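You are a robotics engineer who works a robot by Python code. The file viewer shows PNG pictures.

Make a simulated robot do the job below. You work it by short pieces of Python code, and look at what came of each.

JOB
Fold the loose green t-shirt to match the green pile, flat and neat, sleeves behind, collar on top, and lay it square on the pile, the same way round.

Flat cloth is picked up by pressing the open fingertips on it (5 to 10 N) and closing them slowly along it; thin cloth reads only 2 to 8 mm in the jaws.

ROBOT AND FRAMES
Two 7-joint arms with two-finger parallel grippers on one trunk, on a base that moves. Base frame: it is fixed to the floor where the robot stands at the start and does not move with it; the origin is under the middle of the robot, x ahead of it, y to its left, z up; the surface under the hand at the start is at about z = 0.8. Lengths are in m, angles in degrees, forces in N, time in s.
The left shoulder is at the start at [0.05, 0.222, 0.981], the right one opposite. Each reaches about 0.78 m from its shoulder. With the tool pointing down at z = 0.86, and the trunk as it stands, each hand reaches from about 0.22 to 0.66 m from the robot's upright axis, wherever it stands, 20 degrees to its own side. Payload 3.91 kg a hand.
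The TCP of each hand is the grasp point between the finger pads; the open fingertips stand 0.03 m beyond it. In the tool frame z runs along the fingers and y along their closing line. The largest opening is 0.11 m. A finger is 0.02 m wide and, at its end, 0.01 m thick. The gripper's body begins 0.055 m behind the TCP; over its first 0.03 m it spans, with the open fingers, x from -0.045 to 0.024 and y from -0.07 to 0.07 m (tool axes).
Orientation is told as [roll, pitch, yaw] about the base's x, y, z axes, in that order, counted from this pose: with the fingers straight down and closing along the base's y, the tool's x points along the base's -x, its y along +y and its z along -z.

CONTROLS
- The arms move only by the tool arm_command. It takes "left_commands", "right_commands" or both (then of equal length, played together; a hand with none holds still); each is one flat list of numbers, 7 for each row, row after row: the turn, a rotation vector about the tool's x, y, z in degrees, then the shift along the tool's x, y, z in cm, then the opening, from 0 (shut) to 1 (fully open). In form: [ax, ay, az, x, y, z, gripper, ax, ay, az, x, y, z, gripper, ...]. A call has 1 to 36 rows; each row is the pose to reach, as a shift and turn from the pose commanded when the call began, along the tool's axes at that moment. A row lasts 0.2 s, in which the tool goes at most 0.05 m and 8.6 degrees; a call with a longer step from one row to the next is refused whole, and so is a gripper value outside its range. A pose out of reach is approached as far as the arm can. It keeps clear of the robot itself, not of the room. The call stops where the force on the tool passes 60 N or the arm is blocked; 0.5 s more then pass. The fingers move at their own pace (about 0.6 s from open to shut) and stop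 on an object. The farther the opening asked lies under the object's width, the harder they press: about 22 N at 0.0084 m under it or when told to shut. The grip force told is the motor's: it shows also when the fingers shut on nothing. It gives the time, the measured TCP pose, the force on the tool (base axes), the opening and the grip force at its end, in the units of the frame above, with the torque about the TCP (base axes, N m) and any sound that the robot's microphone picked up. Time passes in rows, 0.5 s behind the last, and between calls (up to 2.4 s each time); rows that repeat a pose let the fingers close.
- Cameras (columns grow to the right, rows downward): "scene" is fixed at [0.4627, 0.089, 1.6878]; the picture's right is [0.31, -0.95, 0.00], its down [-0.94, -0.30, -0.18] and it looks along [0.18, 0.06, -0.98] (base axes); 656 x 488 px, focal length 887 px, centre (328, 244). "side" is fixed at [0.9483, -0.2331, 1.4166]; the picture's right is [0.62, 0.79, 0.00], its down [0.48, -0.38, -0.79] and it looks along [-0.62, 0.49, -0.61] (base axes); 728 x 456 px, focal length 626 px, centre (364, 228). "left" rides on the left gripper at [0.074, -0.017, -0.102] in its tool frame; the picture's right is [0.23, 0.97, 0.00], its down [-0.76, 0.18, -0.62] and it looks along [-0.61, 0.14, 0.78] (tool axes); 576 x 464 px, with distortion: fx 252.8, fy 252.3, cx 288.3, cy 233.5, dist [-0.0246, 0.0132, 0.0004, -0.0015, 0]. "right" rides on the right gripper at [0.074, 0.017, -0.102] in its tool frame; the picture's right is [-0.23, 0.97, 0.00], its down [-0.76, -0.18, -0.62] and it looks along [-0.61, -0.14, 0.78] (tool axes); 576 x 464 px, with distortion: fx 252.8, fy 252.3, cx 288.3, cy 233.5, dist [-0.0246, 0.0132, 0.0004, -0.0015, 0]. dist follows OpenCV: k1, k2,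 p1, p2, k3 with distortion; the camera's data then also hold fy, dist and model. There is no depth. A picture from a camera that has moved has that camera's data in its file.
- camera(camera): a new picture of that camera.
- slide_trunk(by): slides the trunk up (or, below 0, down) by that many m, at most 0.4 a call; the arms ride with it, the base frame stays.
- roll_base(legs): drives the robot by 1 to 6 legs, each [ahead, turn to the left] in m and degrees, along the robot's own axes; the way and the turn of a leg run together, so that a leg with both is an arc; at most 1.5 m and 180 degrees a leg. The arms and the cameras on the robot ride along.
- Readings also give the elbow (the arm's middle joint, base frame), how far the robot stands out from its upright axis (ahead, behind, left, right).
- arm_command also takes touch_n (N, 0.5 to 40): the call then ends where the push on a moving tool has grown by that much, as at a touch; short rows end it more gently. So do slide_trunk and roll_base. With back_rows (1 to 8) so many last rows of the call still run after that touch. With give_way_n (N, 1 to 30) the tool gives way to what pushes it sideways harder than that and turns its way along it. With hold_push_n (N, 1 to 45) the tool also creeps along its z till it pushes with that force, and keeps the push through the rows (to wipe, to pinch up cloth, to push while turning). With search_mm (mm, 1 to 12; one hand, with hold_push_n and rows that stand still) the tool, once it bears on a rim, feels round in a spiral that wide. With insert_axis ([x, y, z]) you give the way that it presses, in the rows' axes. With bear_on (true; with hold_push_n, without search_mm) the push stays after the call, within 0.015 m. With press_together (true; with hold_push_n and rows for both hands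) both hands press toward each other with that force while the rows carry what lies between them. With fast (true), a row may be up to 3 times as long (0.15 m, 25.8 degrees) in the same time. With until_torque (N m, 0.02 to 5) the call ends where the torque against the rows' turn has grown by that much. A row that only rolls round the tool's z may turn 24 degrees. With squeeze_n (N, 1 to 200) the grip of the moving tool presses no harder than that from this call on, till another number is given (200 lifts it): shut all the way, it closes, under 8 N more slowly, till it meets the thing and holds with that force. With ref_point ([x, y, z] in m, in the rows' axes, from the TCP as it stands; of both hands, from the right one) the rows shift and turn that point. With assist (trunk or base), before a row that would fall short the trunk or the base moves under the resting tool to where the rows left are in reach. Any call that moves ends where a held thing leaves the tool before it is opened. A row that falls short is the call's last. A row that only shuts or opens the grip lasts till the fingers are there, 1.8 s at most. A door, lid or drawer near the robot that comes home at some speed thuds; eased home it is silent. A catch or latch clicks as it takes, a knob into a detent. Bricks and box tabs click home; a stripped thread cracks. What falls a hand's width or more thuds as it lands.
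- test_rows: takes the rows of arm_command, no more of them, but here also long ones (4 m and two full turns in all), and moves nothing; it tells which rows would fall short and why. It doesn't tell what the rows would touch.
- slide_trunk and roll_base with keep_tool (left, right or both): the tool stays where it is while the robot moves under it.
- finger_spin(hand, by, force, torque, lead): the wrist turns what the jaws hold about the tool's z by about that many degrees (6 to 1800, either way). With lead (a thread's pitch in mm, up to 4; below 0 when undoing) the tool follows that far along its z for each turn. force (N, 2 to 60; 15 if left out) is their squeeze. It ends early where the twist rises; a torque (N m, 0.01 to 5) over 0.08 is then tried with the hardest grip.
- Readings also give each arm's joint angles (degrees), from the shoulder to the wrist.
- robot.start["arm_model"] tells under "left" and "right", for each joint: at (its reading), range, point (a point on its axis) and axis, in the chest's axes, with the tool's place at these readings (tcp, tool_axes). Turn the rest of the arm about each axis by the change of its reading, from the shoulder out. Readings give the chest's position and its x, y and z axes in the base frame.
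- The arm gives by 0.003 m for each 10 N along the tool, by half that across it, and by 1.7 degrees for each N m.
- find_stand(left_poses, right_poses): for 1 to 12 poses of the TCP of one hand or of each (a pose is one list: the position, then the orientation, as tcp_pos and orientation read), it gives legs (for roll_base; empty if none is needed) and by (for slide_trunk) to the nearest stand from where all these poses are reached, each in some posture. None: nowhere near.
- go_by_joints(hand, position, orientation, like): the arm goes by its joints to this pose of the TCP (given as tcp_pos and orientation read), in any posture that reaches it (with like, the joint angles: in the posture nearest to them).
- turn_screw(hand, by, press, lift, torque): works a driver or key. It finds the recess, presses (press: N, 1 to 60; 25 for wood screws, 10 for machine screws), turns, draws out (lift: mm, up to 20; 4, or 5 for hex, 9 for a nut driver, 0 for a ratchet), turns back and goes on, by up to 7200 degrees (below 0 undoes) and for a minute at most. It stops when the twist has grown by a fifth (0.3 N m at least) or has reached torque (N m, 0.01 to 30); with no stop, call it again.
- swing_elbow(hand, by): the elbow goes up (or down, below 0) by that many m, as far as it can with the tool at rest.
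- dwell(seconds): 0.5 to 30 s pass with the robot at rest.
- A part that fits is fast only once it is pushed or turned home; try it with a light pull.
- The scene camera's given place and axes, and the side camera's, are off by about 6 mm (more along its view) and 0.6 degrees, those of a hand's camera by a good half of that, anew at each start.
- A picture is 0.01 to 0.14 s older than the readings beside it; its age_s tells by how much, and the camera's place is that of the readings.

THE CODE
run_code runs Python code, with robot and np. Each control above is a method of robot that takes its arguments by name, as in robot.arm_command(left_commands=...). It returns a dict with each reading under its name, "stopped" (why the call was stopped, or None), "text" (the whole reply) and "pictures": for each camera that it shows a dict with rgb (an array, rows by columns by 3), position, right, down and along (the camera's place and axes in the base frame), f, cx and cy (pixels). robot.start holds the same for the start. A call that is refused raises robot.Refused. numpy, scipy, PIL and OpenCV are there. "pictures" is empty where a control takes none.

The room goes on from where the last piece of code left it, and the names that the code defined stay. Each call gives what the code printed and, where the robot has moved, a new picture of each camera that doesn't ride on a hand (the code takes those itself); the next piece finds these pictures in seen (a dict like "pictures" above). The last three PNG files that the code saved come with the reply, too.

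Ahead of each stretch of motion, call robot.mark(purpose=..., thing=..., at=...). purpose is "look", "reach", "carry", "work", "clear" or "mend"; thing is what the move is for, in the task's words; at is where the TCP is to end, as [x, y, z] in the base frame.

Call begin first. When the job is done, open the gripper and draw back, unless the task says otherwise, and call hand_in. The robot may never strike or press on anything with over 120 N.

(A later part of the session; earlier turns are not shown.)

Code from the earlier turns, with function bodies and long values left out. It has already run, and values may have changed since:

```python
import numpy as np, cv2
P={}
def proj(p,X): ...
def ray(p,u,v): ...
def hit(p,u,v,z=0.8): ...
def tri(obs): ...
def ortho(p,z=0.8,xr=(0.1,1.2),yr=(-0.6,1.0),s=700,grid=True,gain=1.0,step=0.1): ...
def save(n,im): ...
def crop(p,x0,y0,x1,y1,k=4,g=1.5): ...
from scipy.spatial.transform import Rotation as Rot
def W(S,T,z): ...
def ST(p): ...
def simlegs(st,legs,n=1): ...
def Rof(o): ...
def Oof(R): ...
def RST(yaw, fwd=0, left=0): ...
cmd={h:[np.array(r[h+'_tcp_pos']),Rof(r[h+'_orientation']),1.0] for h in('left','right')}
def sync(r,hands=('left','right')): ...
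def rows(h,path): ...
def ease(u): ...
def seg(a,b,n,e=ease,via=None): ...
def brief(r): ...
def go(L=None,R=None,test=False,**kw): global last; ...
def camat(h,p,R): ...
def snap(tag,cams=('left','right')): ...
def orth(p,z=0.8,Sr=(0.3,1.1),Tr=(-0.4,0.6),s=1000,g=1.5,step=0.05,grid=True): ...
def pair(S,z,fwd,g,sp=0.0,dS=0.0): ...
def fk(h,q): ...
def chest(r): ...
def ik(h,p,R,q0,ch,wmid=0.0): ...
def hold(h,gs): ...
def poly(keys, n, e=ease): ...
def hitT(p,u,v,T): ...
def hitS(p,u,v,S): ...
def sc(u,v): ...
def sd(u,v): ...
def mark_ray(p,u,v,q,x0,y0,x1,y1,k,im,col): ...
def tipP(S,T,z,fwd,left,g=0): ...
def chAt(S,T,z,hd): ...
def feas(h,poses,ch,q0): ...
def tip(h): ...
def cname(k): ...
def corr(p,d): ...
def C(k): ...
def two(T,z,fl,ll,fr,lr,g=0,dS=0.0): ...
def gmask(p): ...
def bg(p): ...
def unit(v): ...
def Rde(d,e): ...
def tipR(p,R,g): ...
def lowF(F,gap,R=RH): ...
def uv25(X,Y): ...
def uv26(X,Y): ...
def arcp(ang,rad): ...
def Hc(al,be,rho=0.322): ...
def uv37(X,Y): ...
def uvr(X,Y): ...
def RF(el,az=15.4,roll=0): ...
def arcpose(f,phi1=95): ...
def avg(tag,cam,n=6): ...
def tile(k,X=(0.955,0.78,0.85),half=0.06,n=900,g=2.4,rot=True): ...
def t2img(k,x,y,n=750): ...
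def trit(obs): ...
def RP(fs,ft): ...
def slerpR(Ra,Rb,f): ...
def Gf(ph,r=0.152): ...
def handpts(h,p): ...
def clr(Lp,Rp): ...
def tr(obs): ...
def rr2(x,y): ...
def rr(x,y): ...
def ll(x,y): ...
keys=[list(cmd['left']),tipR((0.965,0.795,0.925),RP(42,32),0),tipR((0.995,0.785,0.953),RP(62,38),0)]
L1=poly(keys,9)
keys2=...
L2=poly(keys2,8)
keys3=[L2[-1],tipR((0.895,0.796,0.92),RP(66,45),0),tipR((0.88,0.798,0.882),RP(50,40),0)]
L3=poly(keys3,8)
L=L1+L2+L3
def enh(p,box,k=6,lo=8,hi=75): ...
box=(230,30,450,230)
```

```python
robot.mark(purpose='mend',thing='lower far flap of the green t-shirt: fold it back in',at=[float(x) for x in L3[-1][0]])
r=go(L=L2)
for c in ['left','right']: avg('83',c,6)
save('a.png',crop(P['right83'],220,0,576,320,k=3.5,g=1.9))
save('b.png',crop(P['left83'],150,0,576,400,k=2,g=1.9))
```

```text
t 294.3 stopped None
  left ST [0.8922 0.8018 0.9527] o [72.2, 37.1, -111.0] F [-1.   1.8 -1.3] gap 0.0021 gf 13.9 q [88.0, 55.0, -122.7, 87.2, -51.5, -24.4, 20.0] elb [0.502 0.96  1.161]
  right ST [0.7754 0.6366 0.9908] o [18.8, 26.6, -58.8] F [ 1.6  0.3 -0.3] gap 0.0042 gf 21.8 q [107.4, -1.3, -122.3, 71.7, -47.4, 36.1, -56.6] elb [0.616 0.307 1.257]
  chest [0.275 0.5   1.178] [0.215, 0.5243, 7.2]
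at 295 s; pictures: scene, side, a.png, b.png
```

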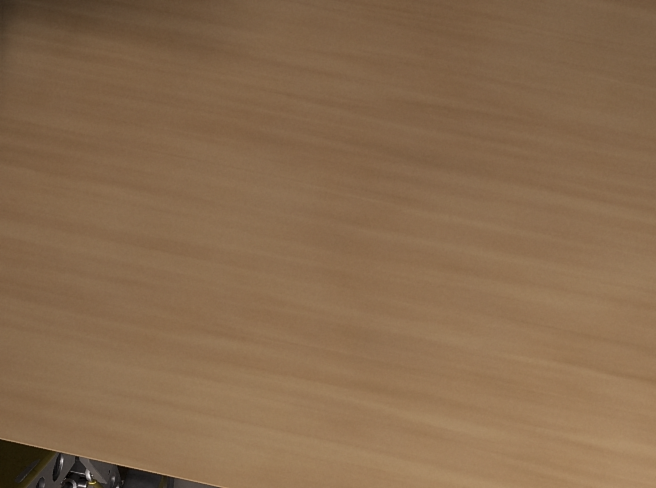

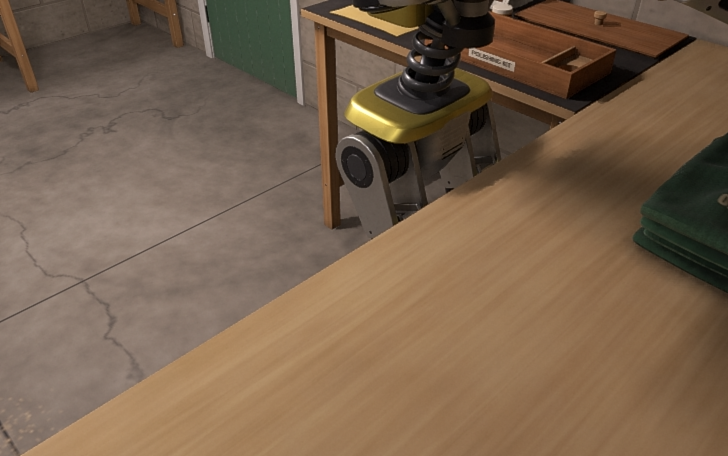

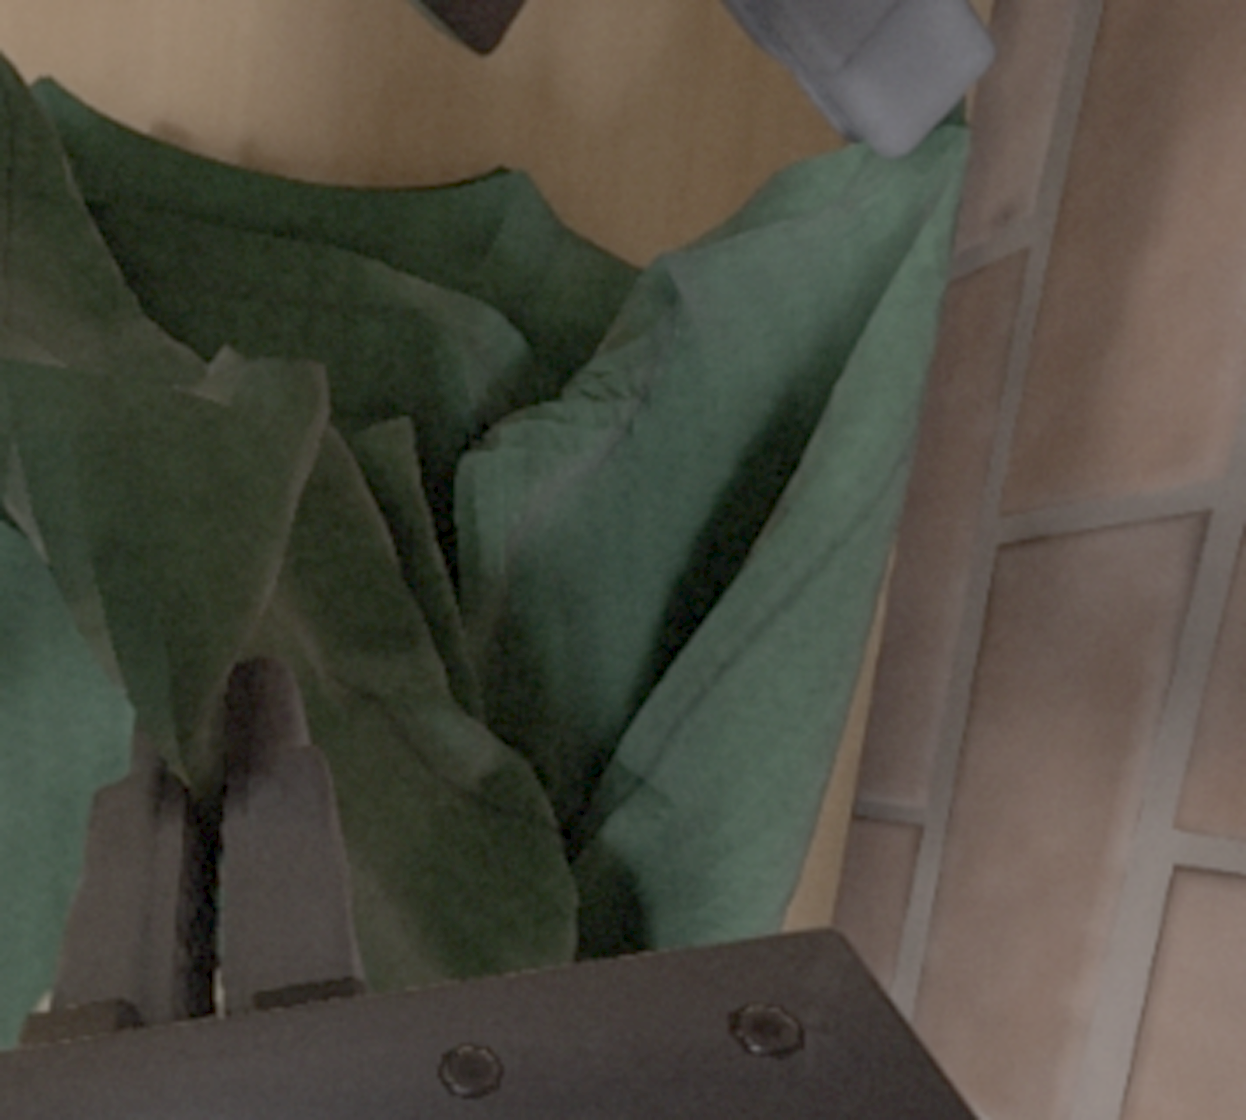

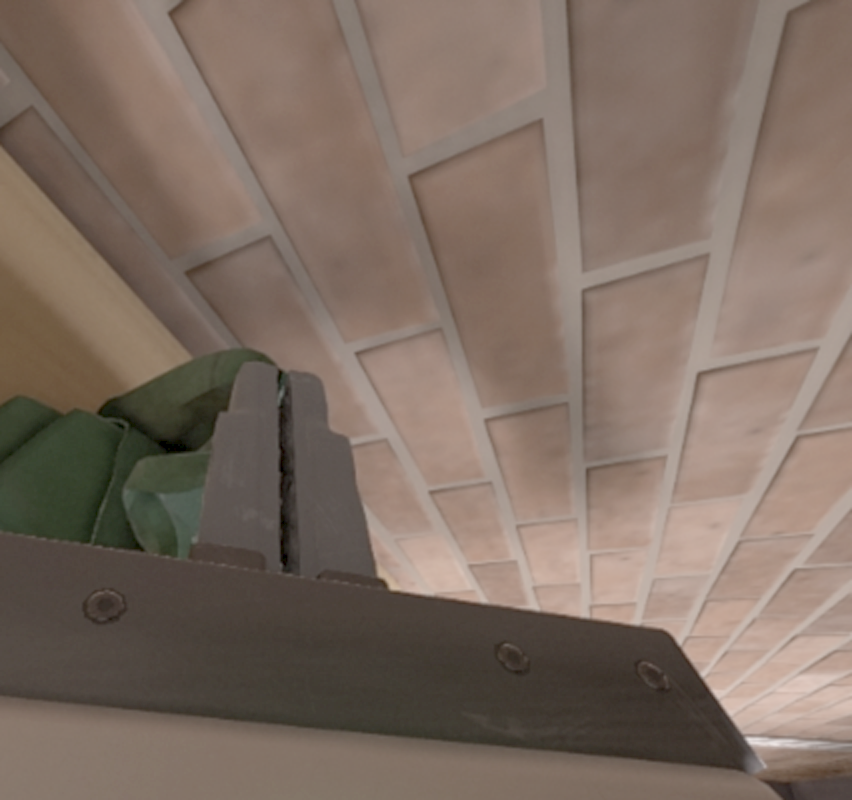

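```python
print('81 knee',tr([('right81',384,210),('left81',403,221)]))
print('77 knee',tr([('right77',382,205),('left77',363,197)]))
save('a.png',np.hstack([enh(P['right77'],(320,40,460,300),5,5,110),enh(P['right81'],(320,40,460,300),5,5,110)]))
save('b.png',np.vstack([enh(P['left77'],(200,0,560,260),4,5,110),enh(P['left81'],(200,90,560,300),4,5,110)]))
```

```text
81 knee (array([0.9038, 0.6514, 0.8645]), [[-0.1, -0.1], [0.2, -0.1]])
77 knee (array([0.8727, 0.6703, 0.8688]), [[-20.8, -14.9], [27.9, -15.5]])
at 295 s; pictures: a.png, b.png
```

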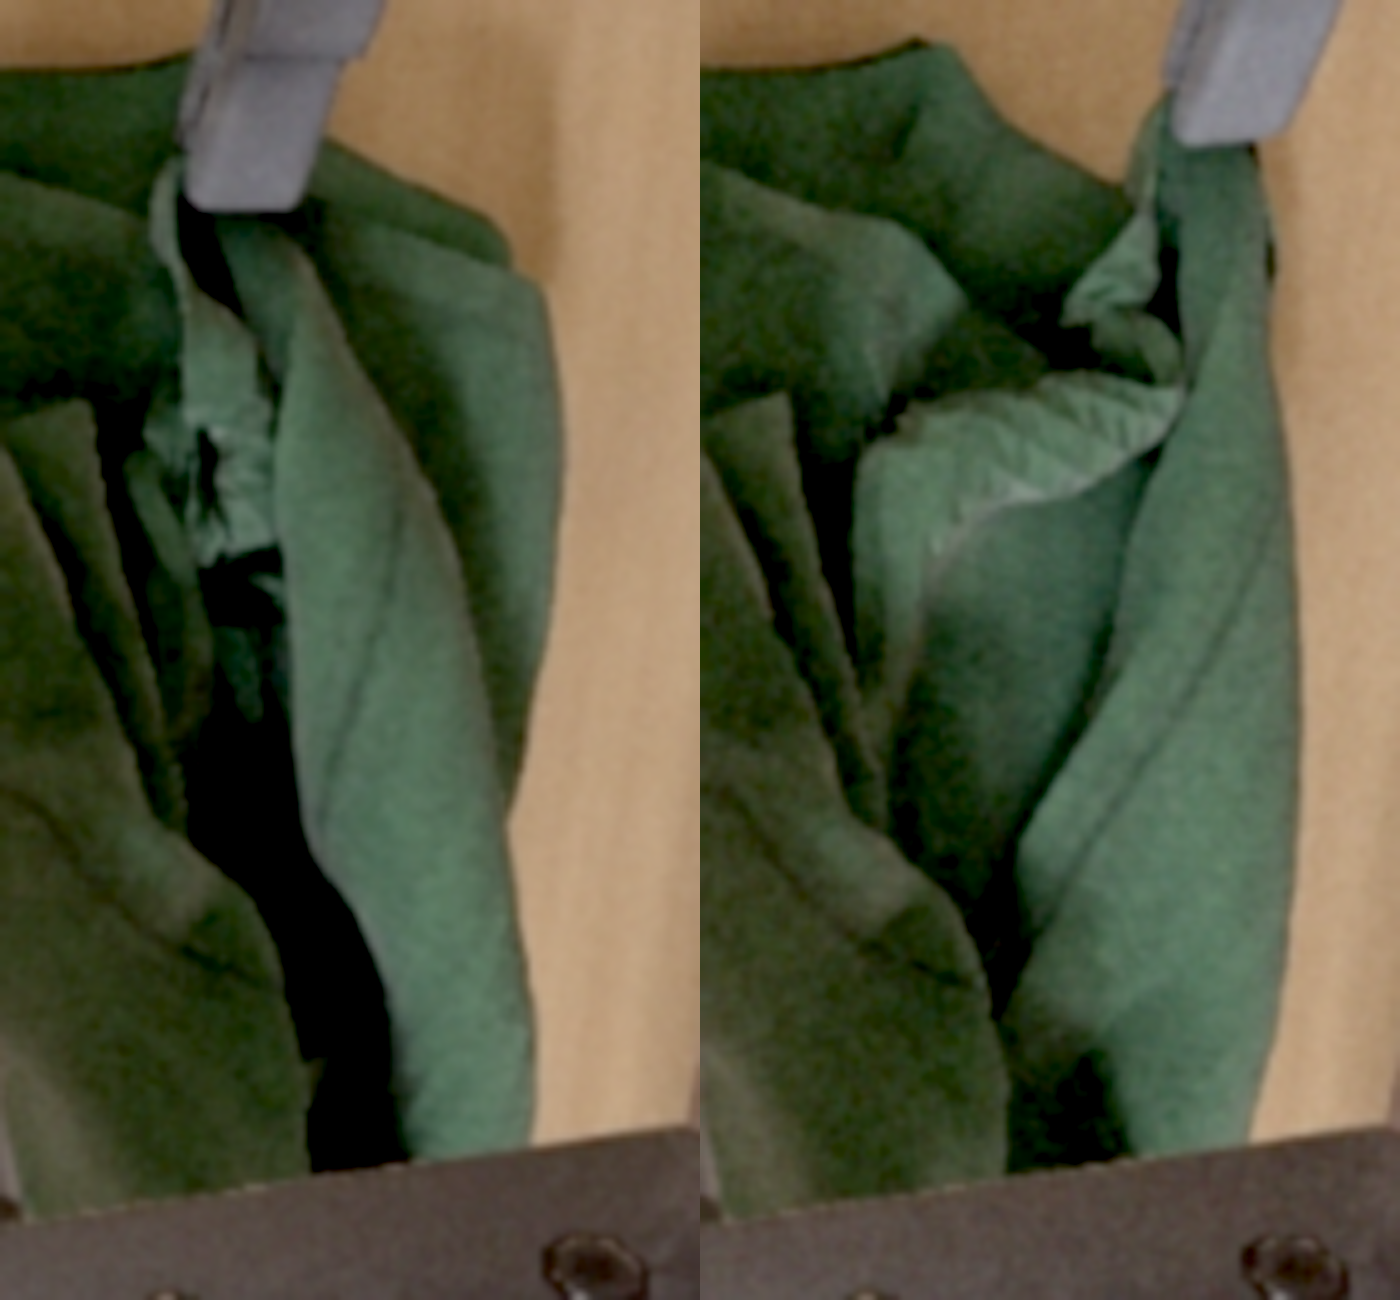

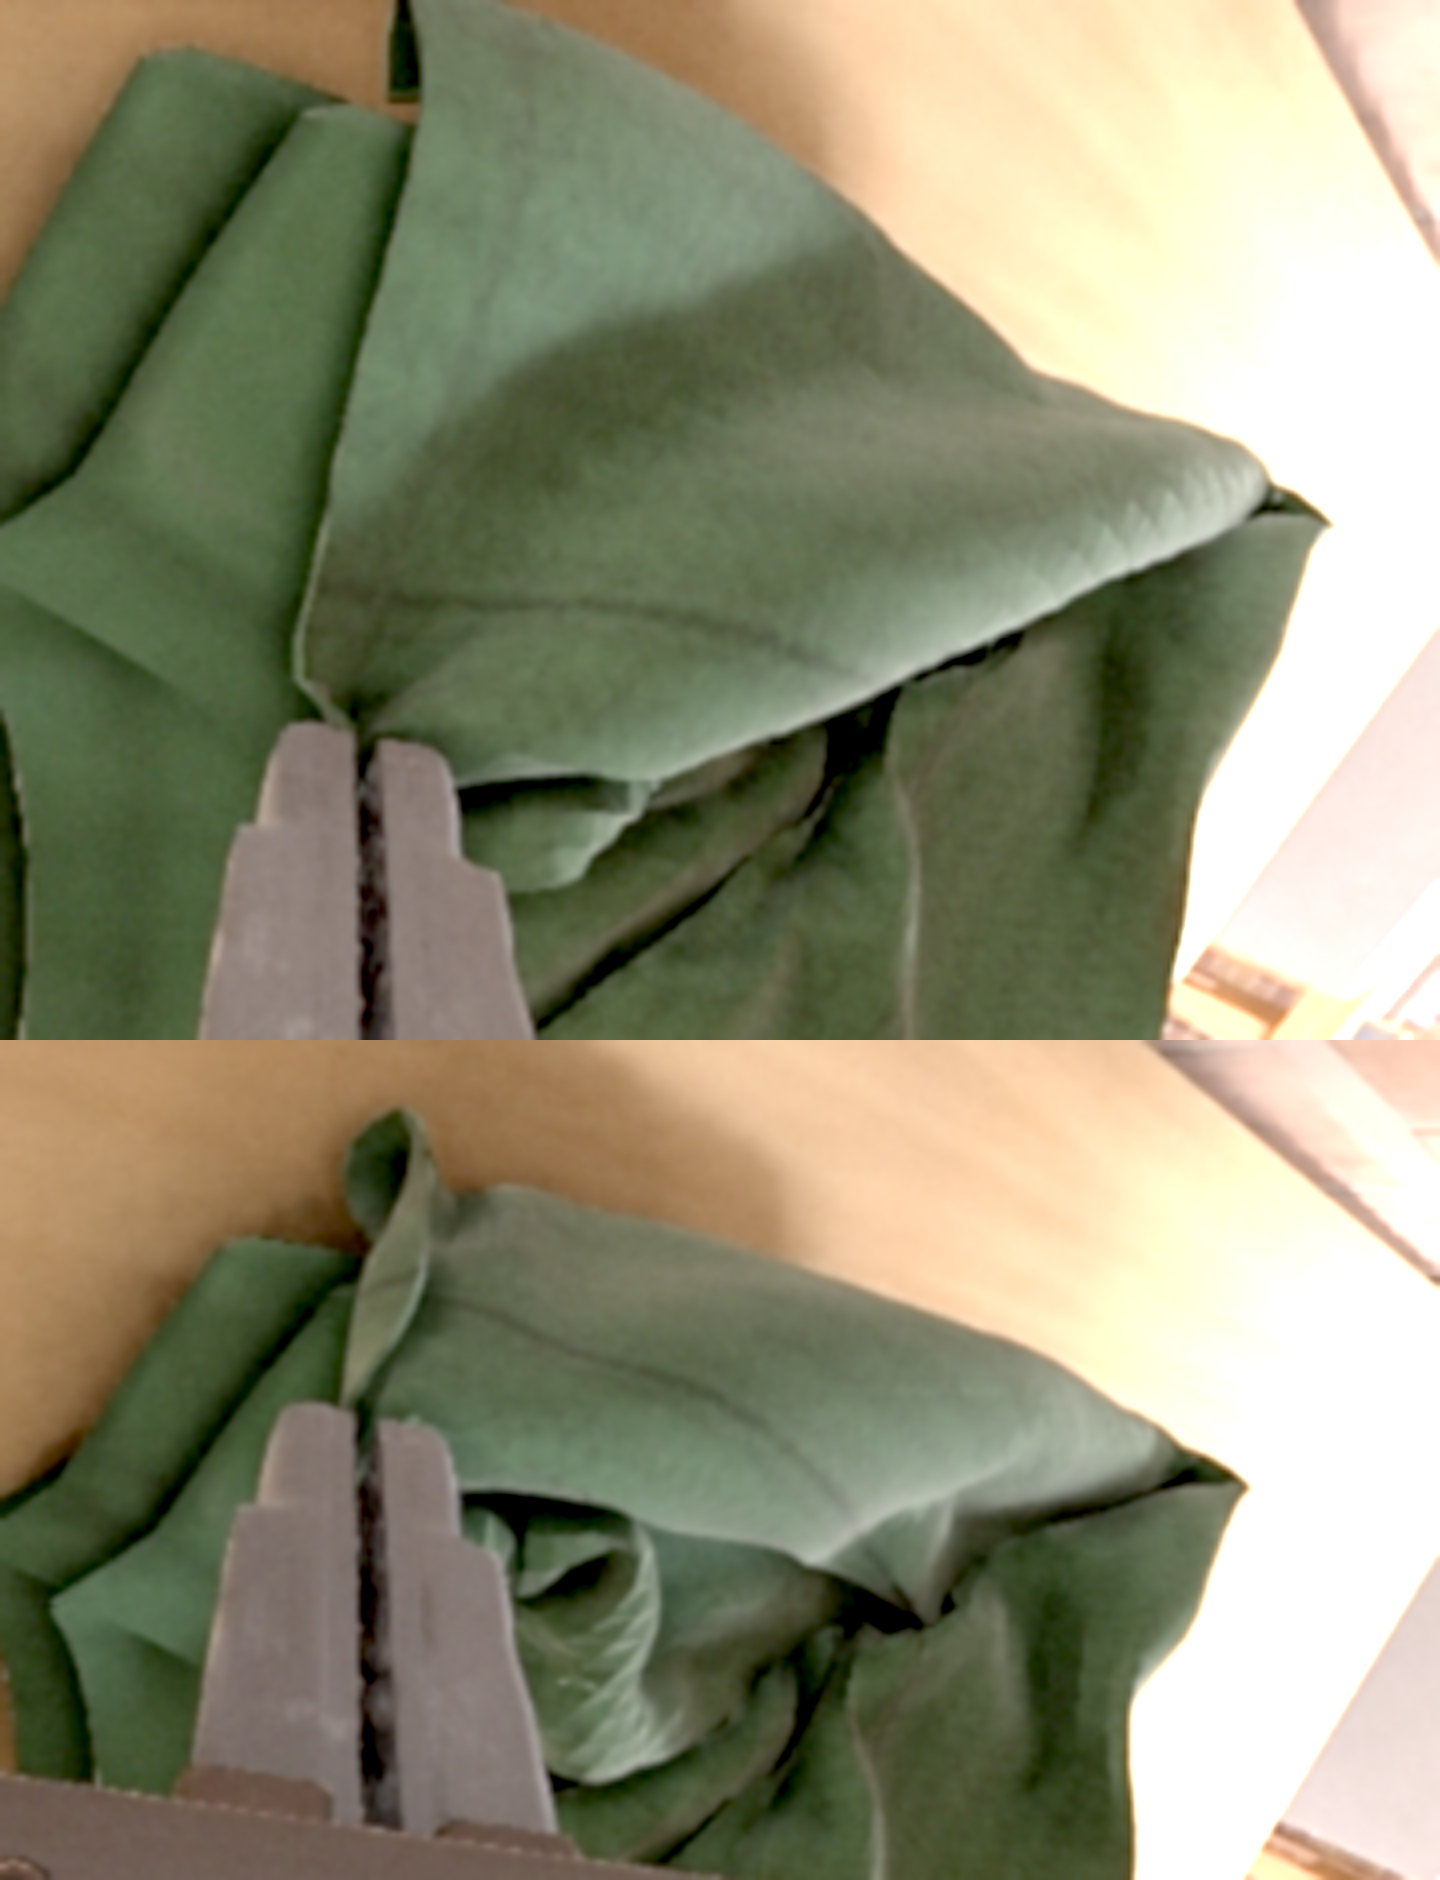

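```python
print(np.round(ST(P['left81']['position']),3))
for u,v in [(300,107),(326,126),(380,141),(450,164),(490,190)]:
    print((u,v),[np.round(ST(hit(P['left81'],u,v,z)),3).tolist() for z in (0.85,0.865)])
print(np.round(ST(P['left77']['position']),3))
for u,v in [(302,0),(340,8),(400,42),(457,92),(500,108),(515,118)]:
    print((u,v),[np.round(ST(hit(P['left77'],u,v,z)),3).tolist() for z in (0.85,0.865)])
print('pile edge',[np.round(ST(hit(P['left81'],262,141,z)),3).tolist() for z in (0.82,0.83)],[np.round(ST(hit(P['left81'],287,151,z)),3).tolist() for z in (0.84,0.85)])
save('a.png',np.hstack([orth(P['left81'],0.862,(0.82,1.02),(0.45,0.87),2000,g=1.9,step=0.02),orth(P['left77'],0.862,(0.82,1.02),(0.45,0.87),2000,g=1.9,step=0.02)]))
```

```text
[0.948 0.884 1.006]
(300, 107) [[0.973, 0.788, 0.85], [0.97, 0.797, 0.865]]
(326, 126) [[0.967, 0.763, 0.85], [0.965, 0.775, 0.865]]
(380, 141) [[0.969, 0.703, 0.85], [0.967, 0.72, 0.865]]
(450, 164) [[0.969, 0.579, 0.85], [0.967, 0.608, 0.865]]
(490, 190) [[0.954, 0.444, 0.85], [0.954, 0.486, 0.865]]
[0.914 0.871 0.989]
(302, 0) [[0.958, 0.782, 0.85], [0.953, 0.791, 0.865]]
(340, 8) [[0.963, 0.757, 0.85], [0.958, 0.769, 0.865]]
(400, 42) [[0.965, 0.698, 0.85], [0.959, 0.717, 0.865]]
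(457, 92) [[0.956, 0.593, 0.85], [0.952, 0.623, 0.865]]
(500, 108) [[0.964, 0.477, 0.85], [0.958, 0.52, 0.865]]
(515, 118) [[0.963, 0.412, 0.85], [0.958, 0.461, 0.865]]
pile edge [[0.946, 0.796, 0.82], [0.946, 0.801, 0.83]] [[0.944, 0.785, 0.84], [0.944, 0.791, 0.85]]
at 295 s; pictures: a.png
```

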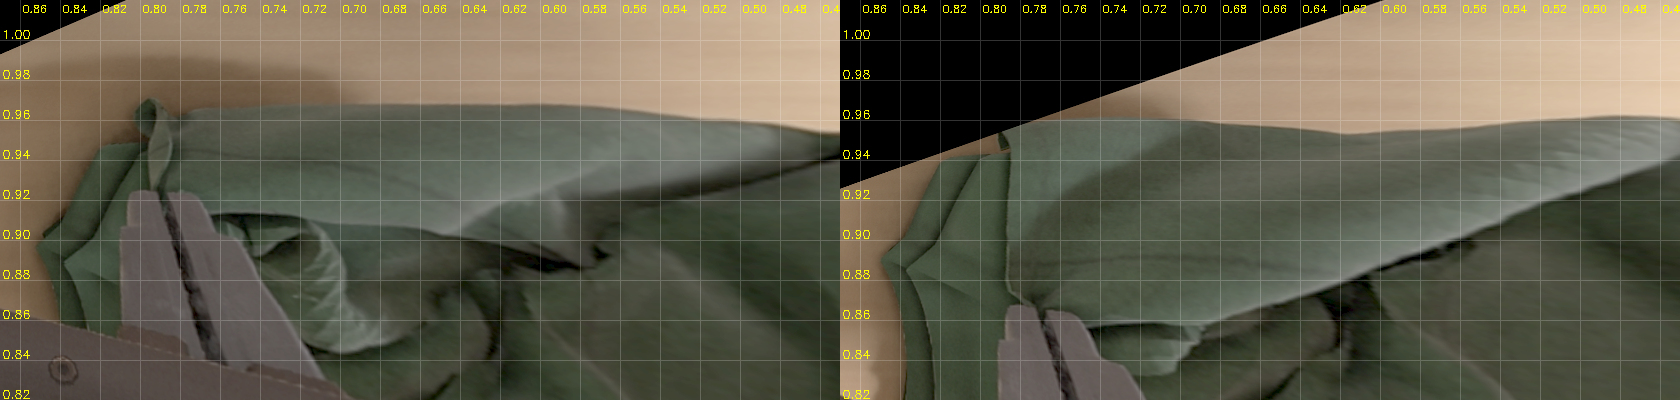

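```python
keys3=[list(cmd['left']),tipR((0.925,0.798,0.92),RP(64,42),0),tipR((0.922,0.802,0.892),RP(44,34),0),tipR((0.912,0.803,0.882),RP(34,31),0),tipR((0.898,0.802,0.878),RP(27,30),0)]
L3=poly(keys3,13)
print(robot.test_rows(left_commands=rows('left',L3))['text'])
print([round(np.degrees(Rot.from_matrix(a[1].T@b[1]).magnitude()),1) for a,b in zip([cmd['left']]+L3[:-1],L3)])
robot.mark(purpose='mend',thing='lower far flap of the green t-shirt: lay it flat on the pile',at=[float(x) for x in L3[-1][0]])
r=go(L=L3)
for c in ['left','right']: avg('84',c,6)
save('a.png',crop(P['right84'],220,0,500,320,k=4,g=1.9))
save('b.png',crop(P['left84'],150,40,576,340,k=3.5,g=1.9))
save('c.png',orth(P['left84'],0.862,(0.82,1.02),(0.45,0.87),3000,g=1.9,step=0.02))
```

```text
every row is in reach
[np.float64(1.8), np.float64(2.4), np.float64(2.9), np.float64(3.3), np.float64(3.5), np.float64(5.5), np.float64(5.9), np.float64(5.8), np.float64(5.7), np.float64(5.4), np.float64(3.2), np.float64(2.3), np.float64(1.8)]
t 298.4 stopped None
  left ST [0.8858 0.817  0.9002] o [31.8, 20.0, -161.3] F [-1.2 -0.4  1.1] gap 0.0021 gf 13.7 q [73.5, 46.2, -85.7, 56.2, -65.9, 51.0, 2.6] elb [0.53  0.928 1.117]
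  right ST [0.7752 0.6366 0.9908] o [18.8, 26.6, -58.7] F [ 1.3 -0.2  0. ] gap 0.0042 gf 22.0 q [107.4, -1.3, -122.3, 71.7, -47.4, 36.1, -56.6] elb [0.616 0.307 1.257]
  chest [0.275 0.5   1.178] [0.215, 0.5243, 7.2]
at 299 s; pictures: scene, side, a.png, b.png, c.png
```

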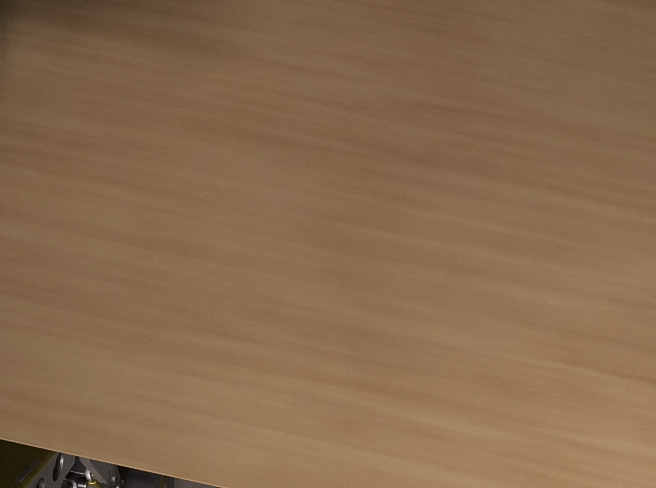

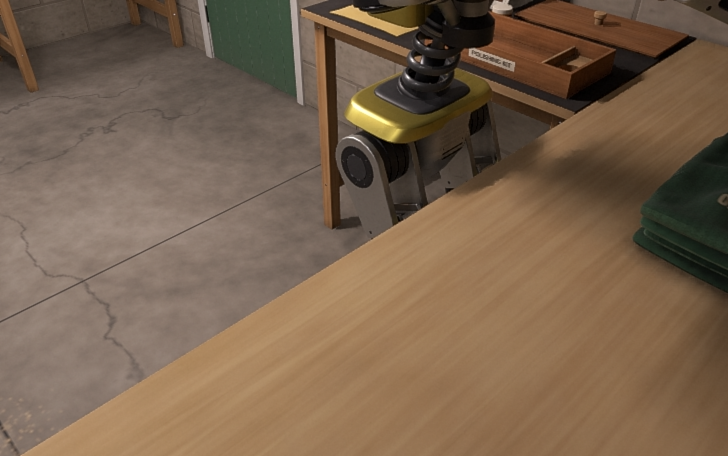

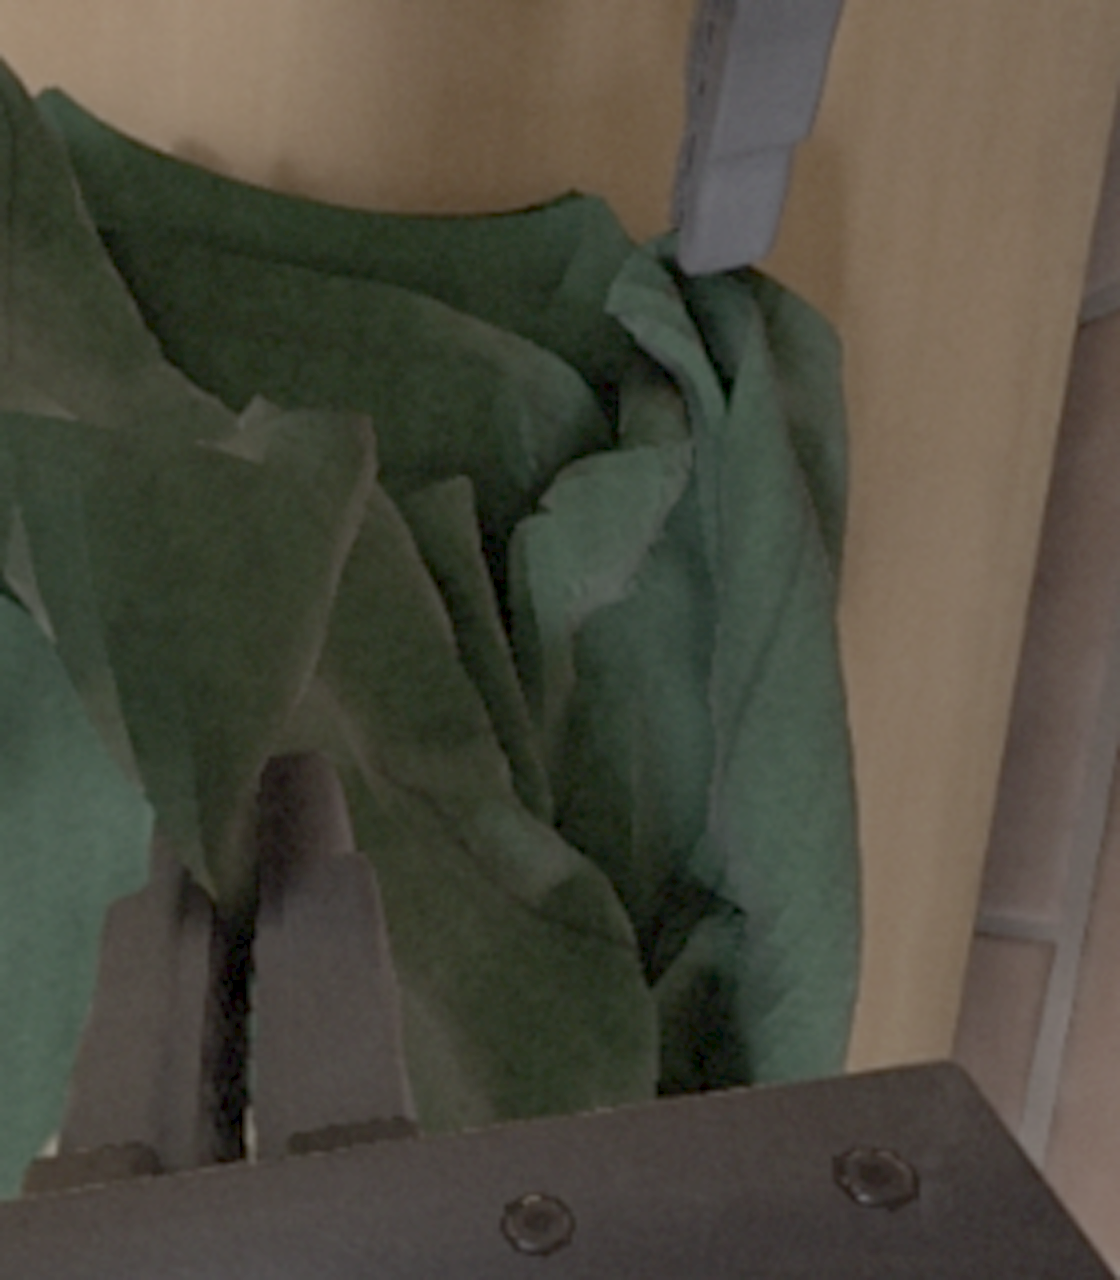

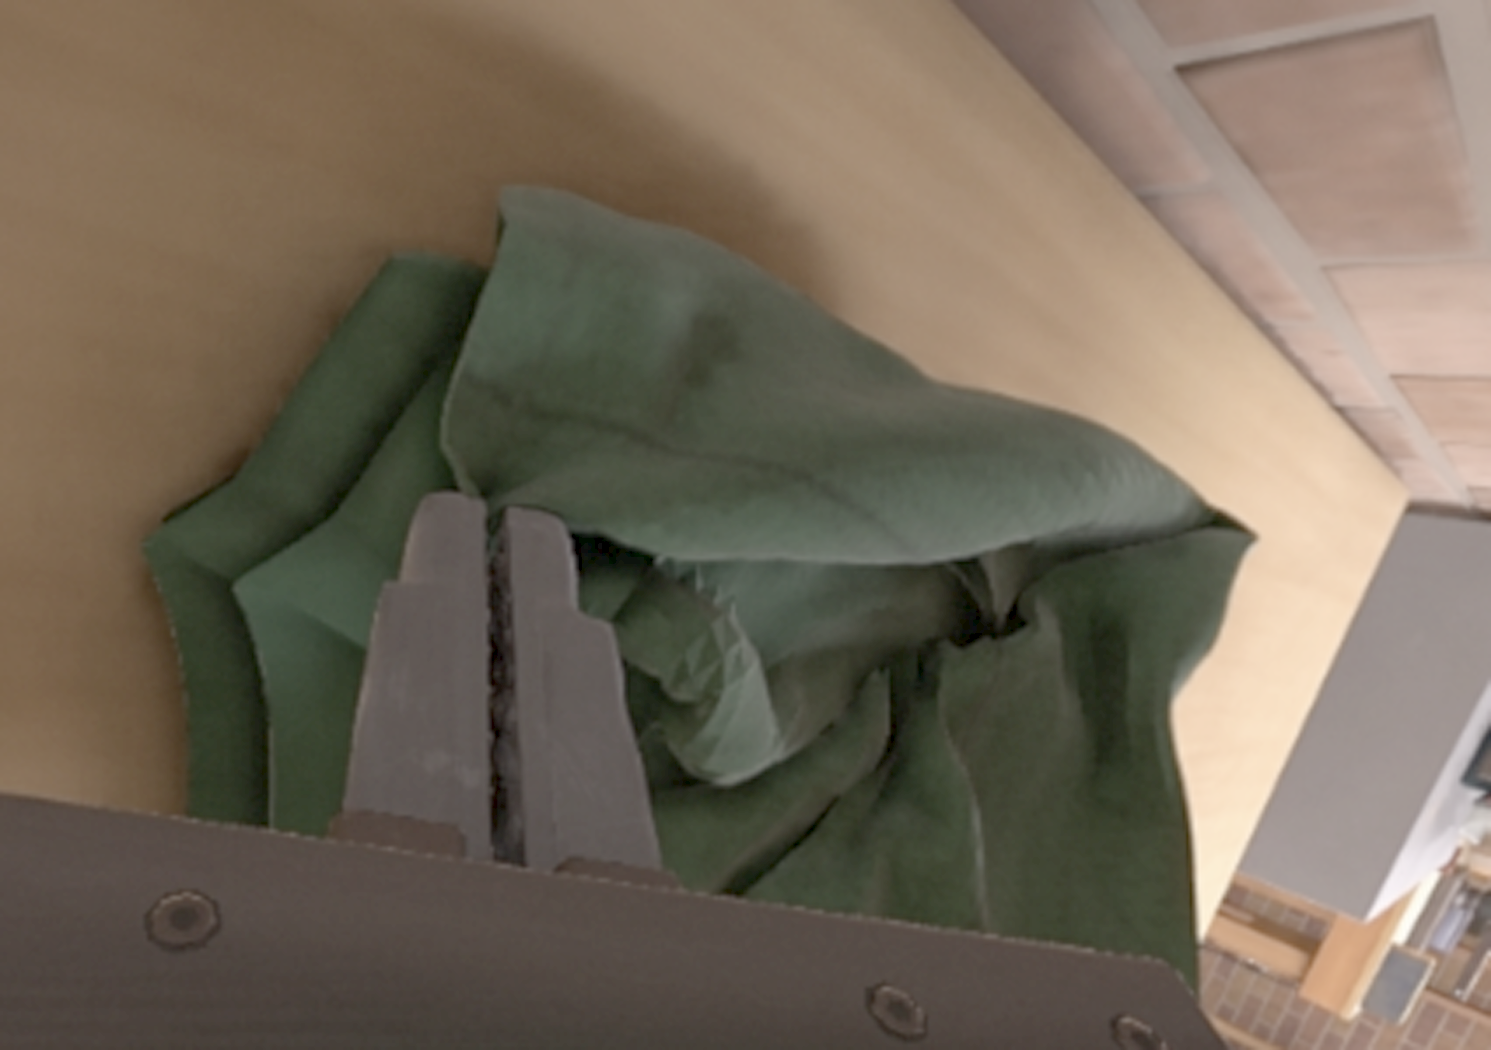

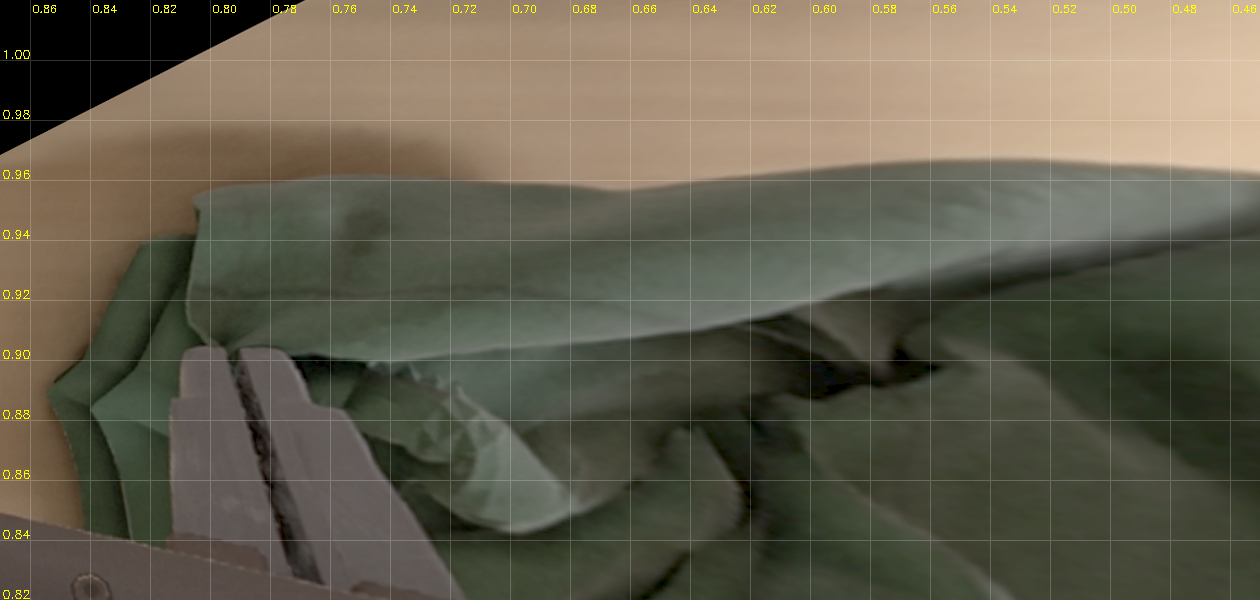

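```python
def rr(x,y): return (220+x/4,y/4)
def ll(x,y): return (150+x/3.5,40+y/3.5)
for a,b in [((722,770),(925,560)),((515,530),(720,783)),((690,445),(655,565)),((600,612),(778,745)),((745,912),(985,565)),((655,985),(998,630)),((835,340),(505,190)),((765,330),(640,530))]:
    print(a,b,tr([('right84',*rr(*a)),('left84',*ll(*b))]))
# epipolar helper: for a right pixel show left pixel by height
def epi(kr,u,v,kl,zs=(0.86,0.87,0.88,0.89,0.90)):
    return [(z,np.round(ST(hit(P[kr],u,v,z))[:2],3).tolist(),np.round(proj(P[kl],hit(P[kr],u,v,z)),0).tolist()) for z in zs]
im=crop(P['left84'],250,60,540,300,k=5,g=1.9)
imr=crop(P['right84'],320,40,460,290,k=4.8,g=1.9)
for i,(x,y) in enumerate([(722,770),(745,630),(790,550),(720,500),(600,612),(690,445),(515,530),(765,330),(745,912)]):
    u,v=rr(x,y); cv2.circle(imr,(int((u-320)*4.8),int((v-40)*4.8)),4,(255,0,0),-1); cv2.putText(imr,str(i),(int((u-320)*4.8)+5,int((v-40)*4.8)),0,0.6,(255,255,0),1)
    for z,_,q in epi('right84',u,v,'left84'):
        cv2.circle(im,(int((q[0]-250)*5),int((q[1]-60)*5)),3,(255,0,0) if z!=0.88 else (255,255,255),-1)
    cv2.putText(im,str(i),(int((q[0]-250)*5)+5,int((q[1]-60)*5)),0,0.6,(255,255,0),1)
save('a.png',np.hstack([im,imr]))
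```

```text
(722, 770) (925, 560) (array([0.9113, 0.6708, 0.8793]), [[-0.1, -0.0], [0.1, -0.2]])
(515, 530) (720, 783) (array([0.8507, 0.7236, 0.8766]), [[0.9, 0.6], [-0.9, 0.8]])
(690, 445) (655, 565) (array([0.8987, 0.7535, 0.8679]), [[-0.3, -0.1], [0.4, -0.4]])
(600, 612) (778, 745) (array([0.8664, 0.7078, 0.8818]), [[-4.6, -2.5], [4.8, -4.1]])
(745, 912) (985, 565) (array([0.9168, 0.6358, 0.8809]), [[-4.4, -1.6], [4.5, -2.9]])
(655, 985) (998, 630) (array([0.8975, 0.6143, 0.8791]), [[-1.8, -0.7], [1.7, -1.1]])
(835, 340) (505, 190) (array([0.9566, 0.7962, 0.8465]), [[2.5, 0.7], [-3.0, 3.6]])
(765, 330) (640, 530) (array([0.9061, 0.7763, 0.8833]), [[-0.3, -0.1], [0.4, -0.4]])
at 299 s; pictures: none, as the robot has not moved
```

```python
c0=list(cmd['left'])
Rr=c0[1]
p1=tipR((0.896,0.799,0.872),Rr,0)
yv=ST(Rr[:,1]); yv=yv if yv[1]>0 else -yv
p2=tipR(np.array((0.896,0.799,0.872))+0.006*np.array([0,1,0.45]),Rr,0.14)
d=ST(Rr[:,2])
t2=ST(p2[0]+0.03*Rr[:,2])
p3=tipR(t2-0.035*d,Rr,0.2)
G=np.array([0.768,0.690,1.008]); RG=RF(28,30); dG=ST(RG[:,2])
pA=tipR(G-0.085*dG,RG,0.42)
La=[p1,p1,p2,p2,p2]
Lb=poly([p2,p3,tipR((0.845,0.83,0.955),slerpR(Rr,RG,0.35),0.3),tipR((0.78,0.80,1.025),slerpR(Rr,RG,0.8),0.4),pA],14)
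L=La+Lb
print(robot.test_rows(left_commands=rows('left',L))['text'])
print(clr(L,[cmd['right']]*len(L)))
print(clr([tipR(G,RG,0.42)],[cmd['right']]))
```

```text
every row is in reach
[0.111, 0.111, 0.117, 0.117, 0.117, 0.12, 0.125, 0.133, 0.144, 0.153, 0.147, 0.138, 0.133, 0.132, 0.118, 0.104, 0.093, 0.085, 0.077]
[0.04]
at 299 s; pictures: scene, side
```

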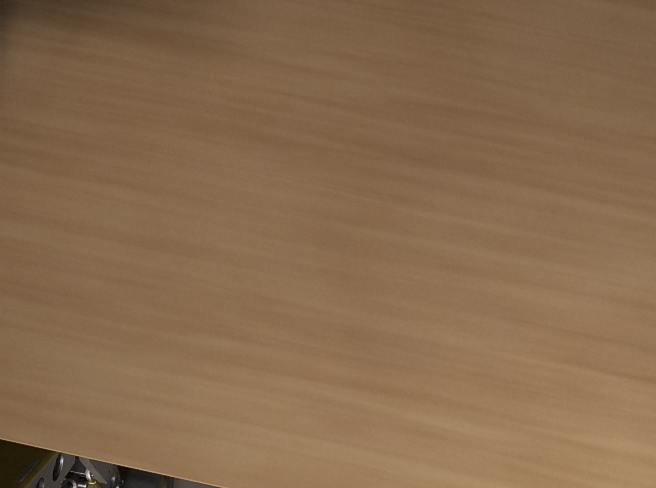

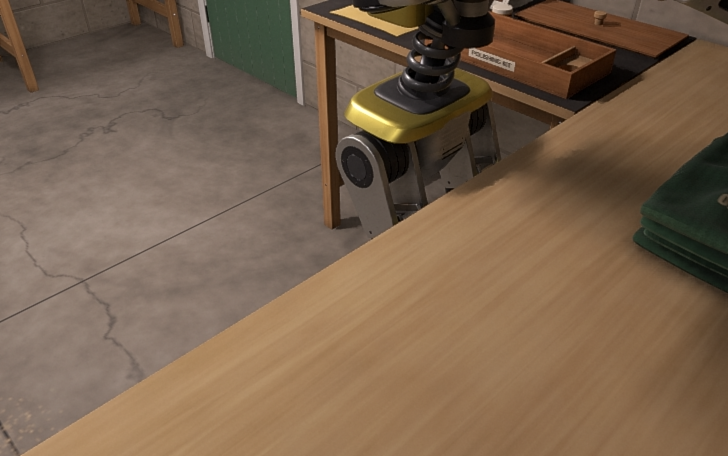

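```python
robot.mark(purpose='clear',thing='lower far flap of the green t-shirt',at=[float(x) for x in Lb[4][0]])
r=go(L=La+Lb[:5])
for c in ['left','right']: avg('85',c,6)
save('a.png',crop(P['right85'],220,0,500,320,k=4,g=1.9))
save('b.png',crop(P['left85'],150,40,576,340,k=3.5,g=1.9))
save('c.png',orth(P['left85'],0.862,(0.82,1.02),(0.45,0.87),3000,g=1.9,step=0.02))
```

```text
t 301.1 stopped None
  left ST [0.8402 0.8452 0.9652] o [41.0, 15.7, -155.3] F [0.1 1.1 1.9] gap 0.0311 gf 0.1 q [75.0, 60.1, -81.3, 69.8, -59.0, 55.9, 7.7] elb [0.478 0.974 1.138]
  right ST [0.7754 0.6365 0.9907] o [18.8, 26.6, -58.8] F [ 1.3 -0.2  0. ] gap 0.0042 gf 21.8 q [107.4, -1.3, -122.3, 71.7, -47.4, 36.1, -56.6] elb [0.616 0.307 1.257]
  chest [0.275 0.5   1.178] [0.215, 0.5243, 7.2]
at 301 s; pictures: scene, side, a.png, b.png, c.png
```

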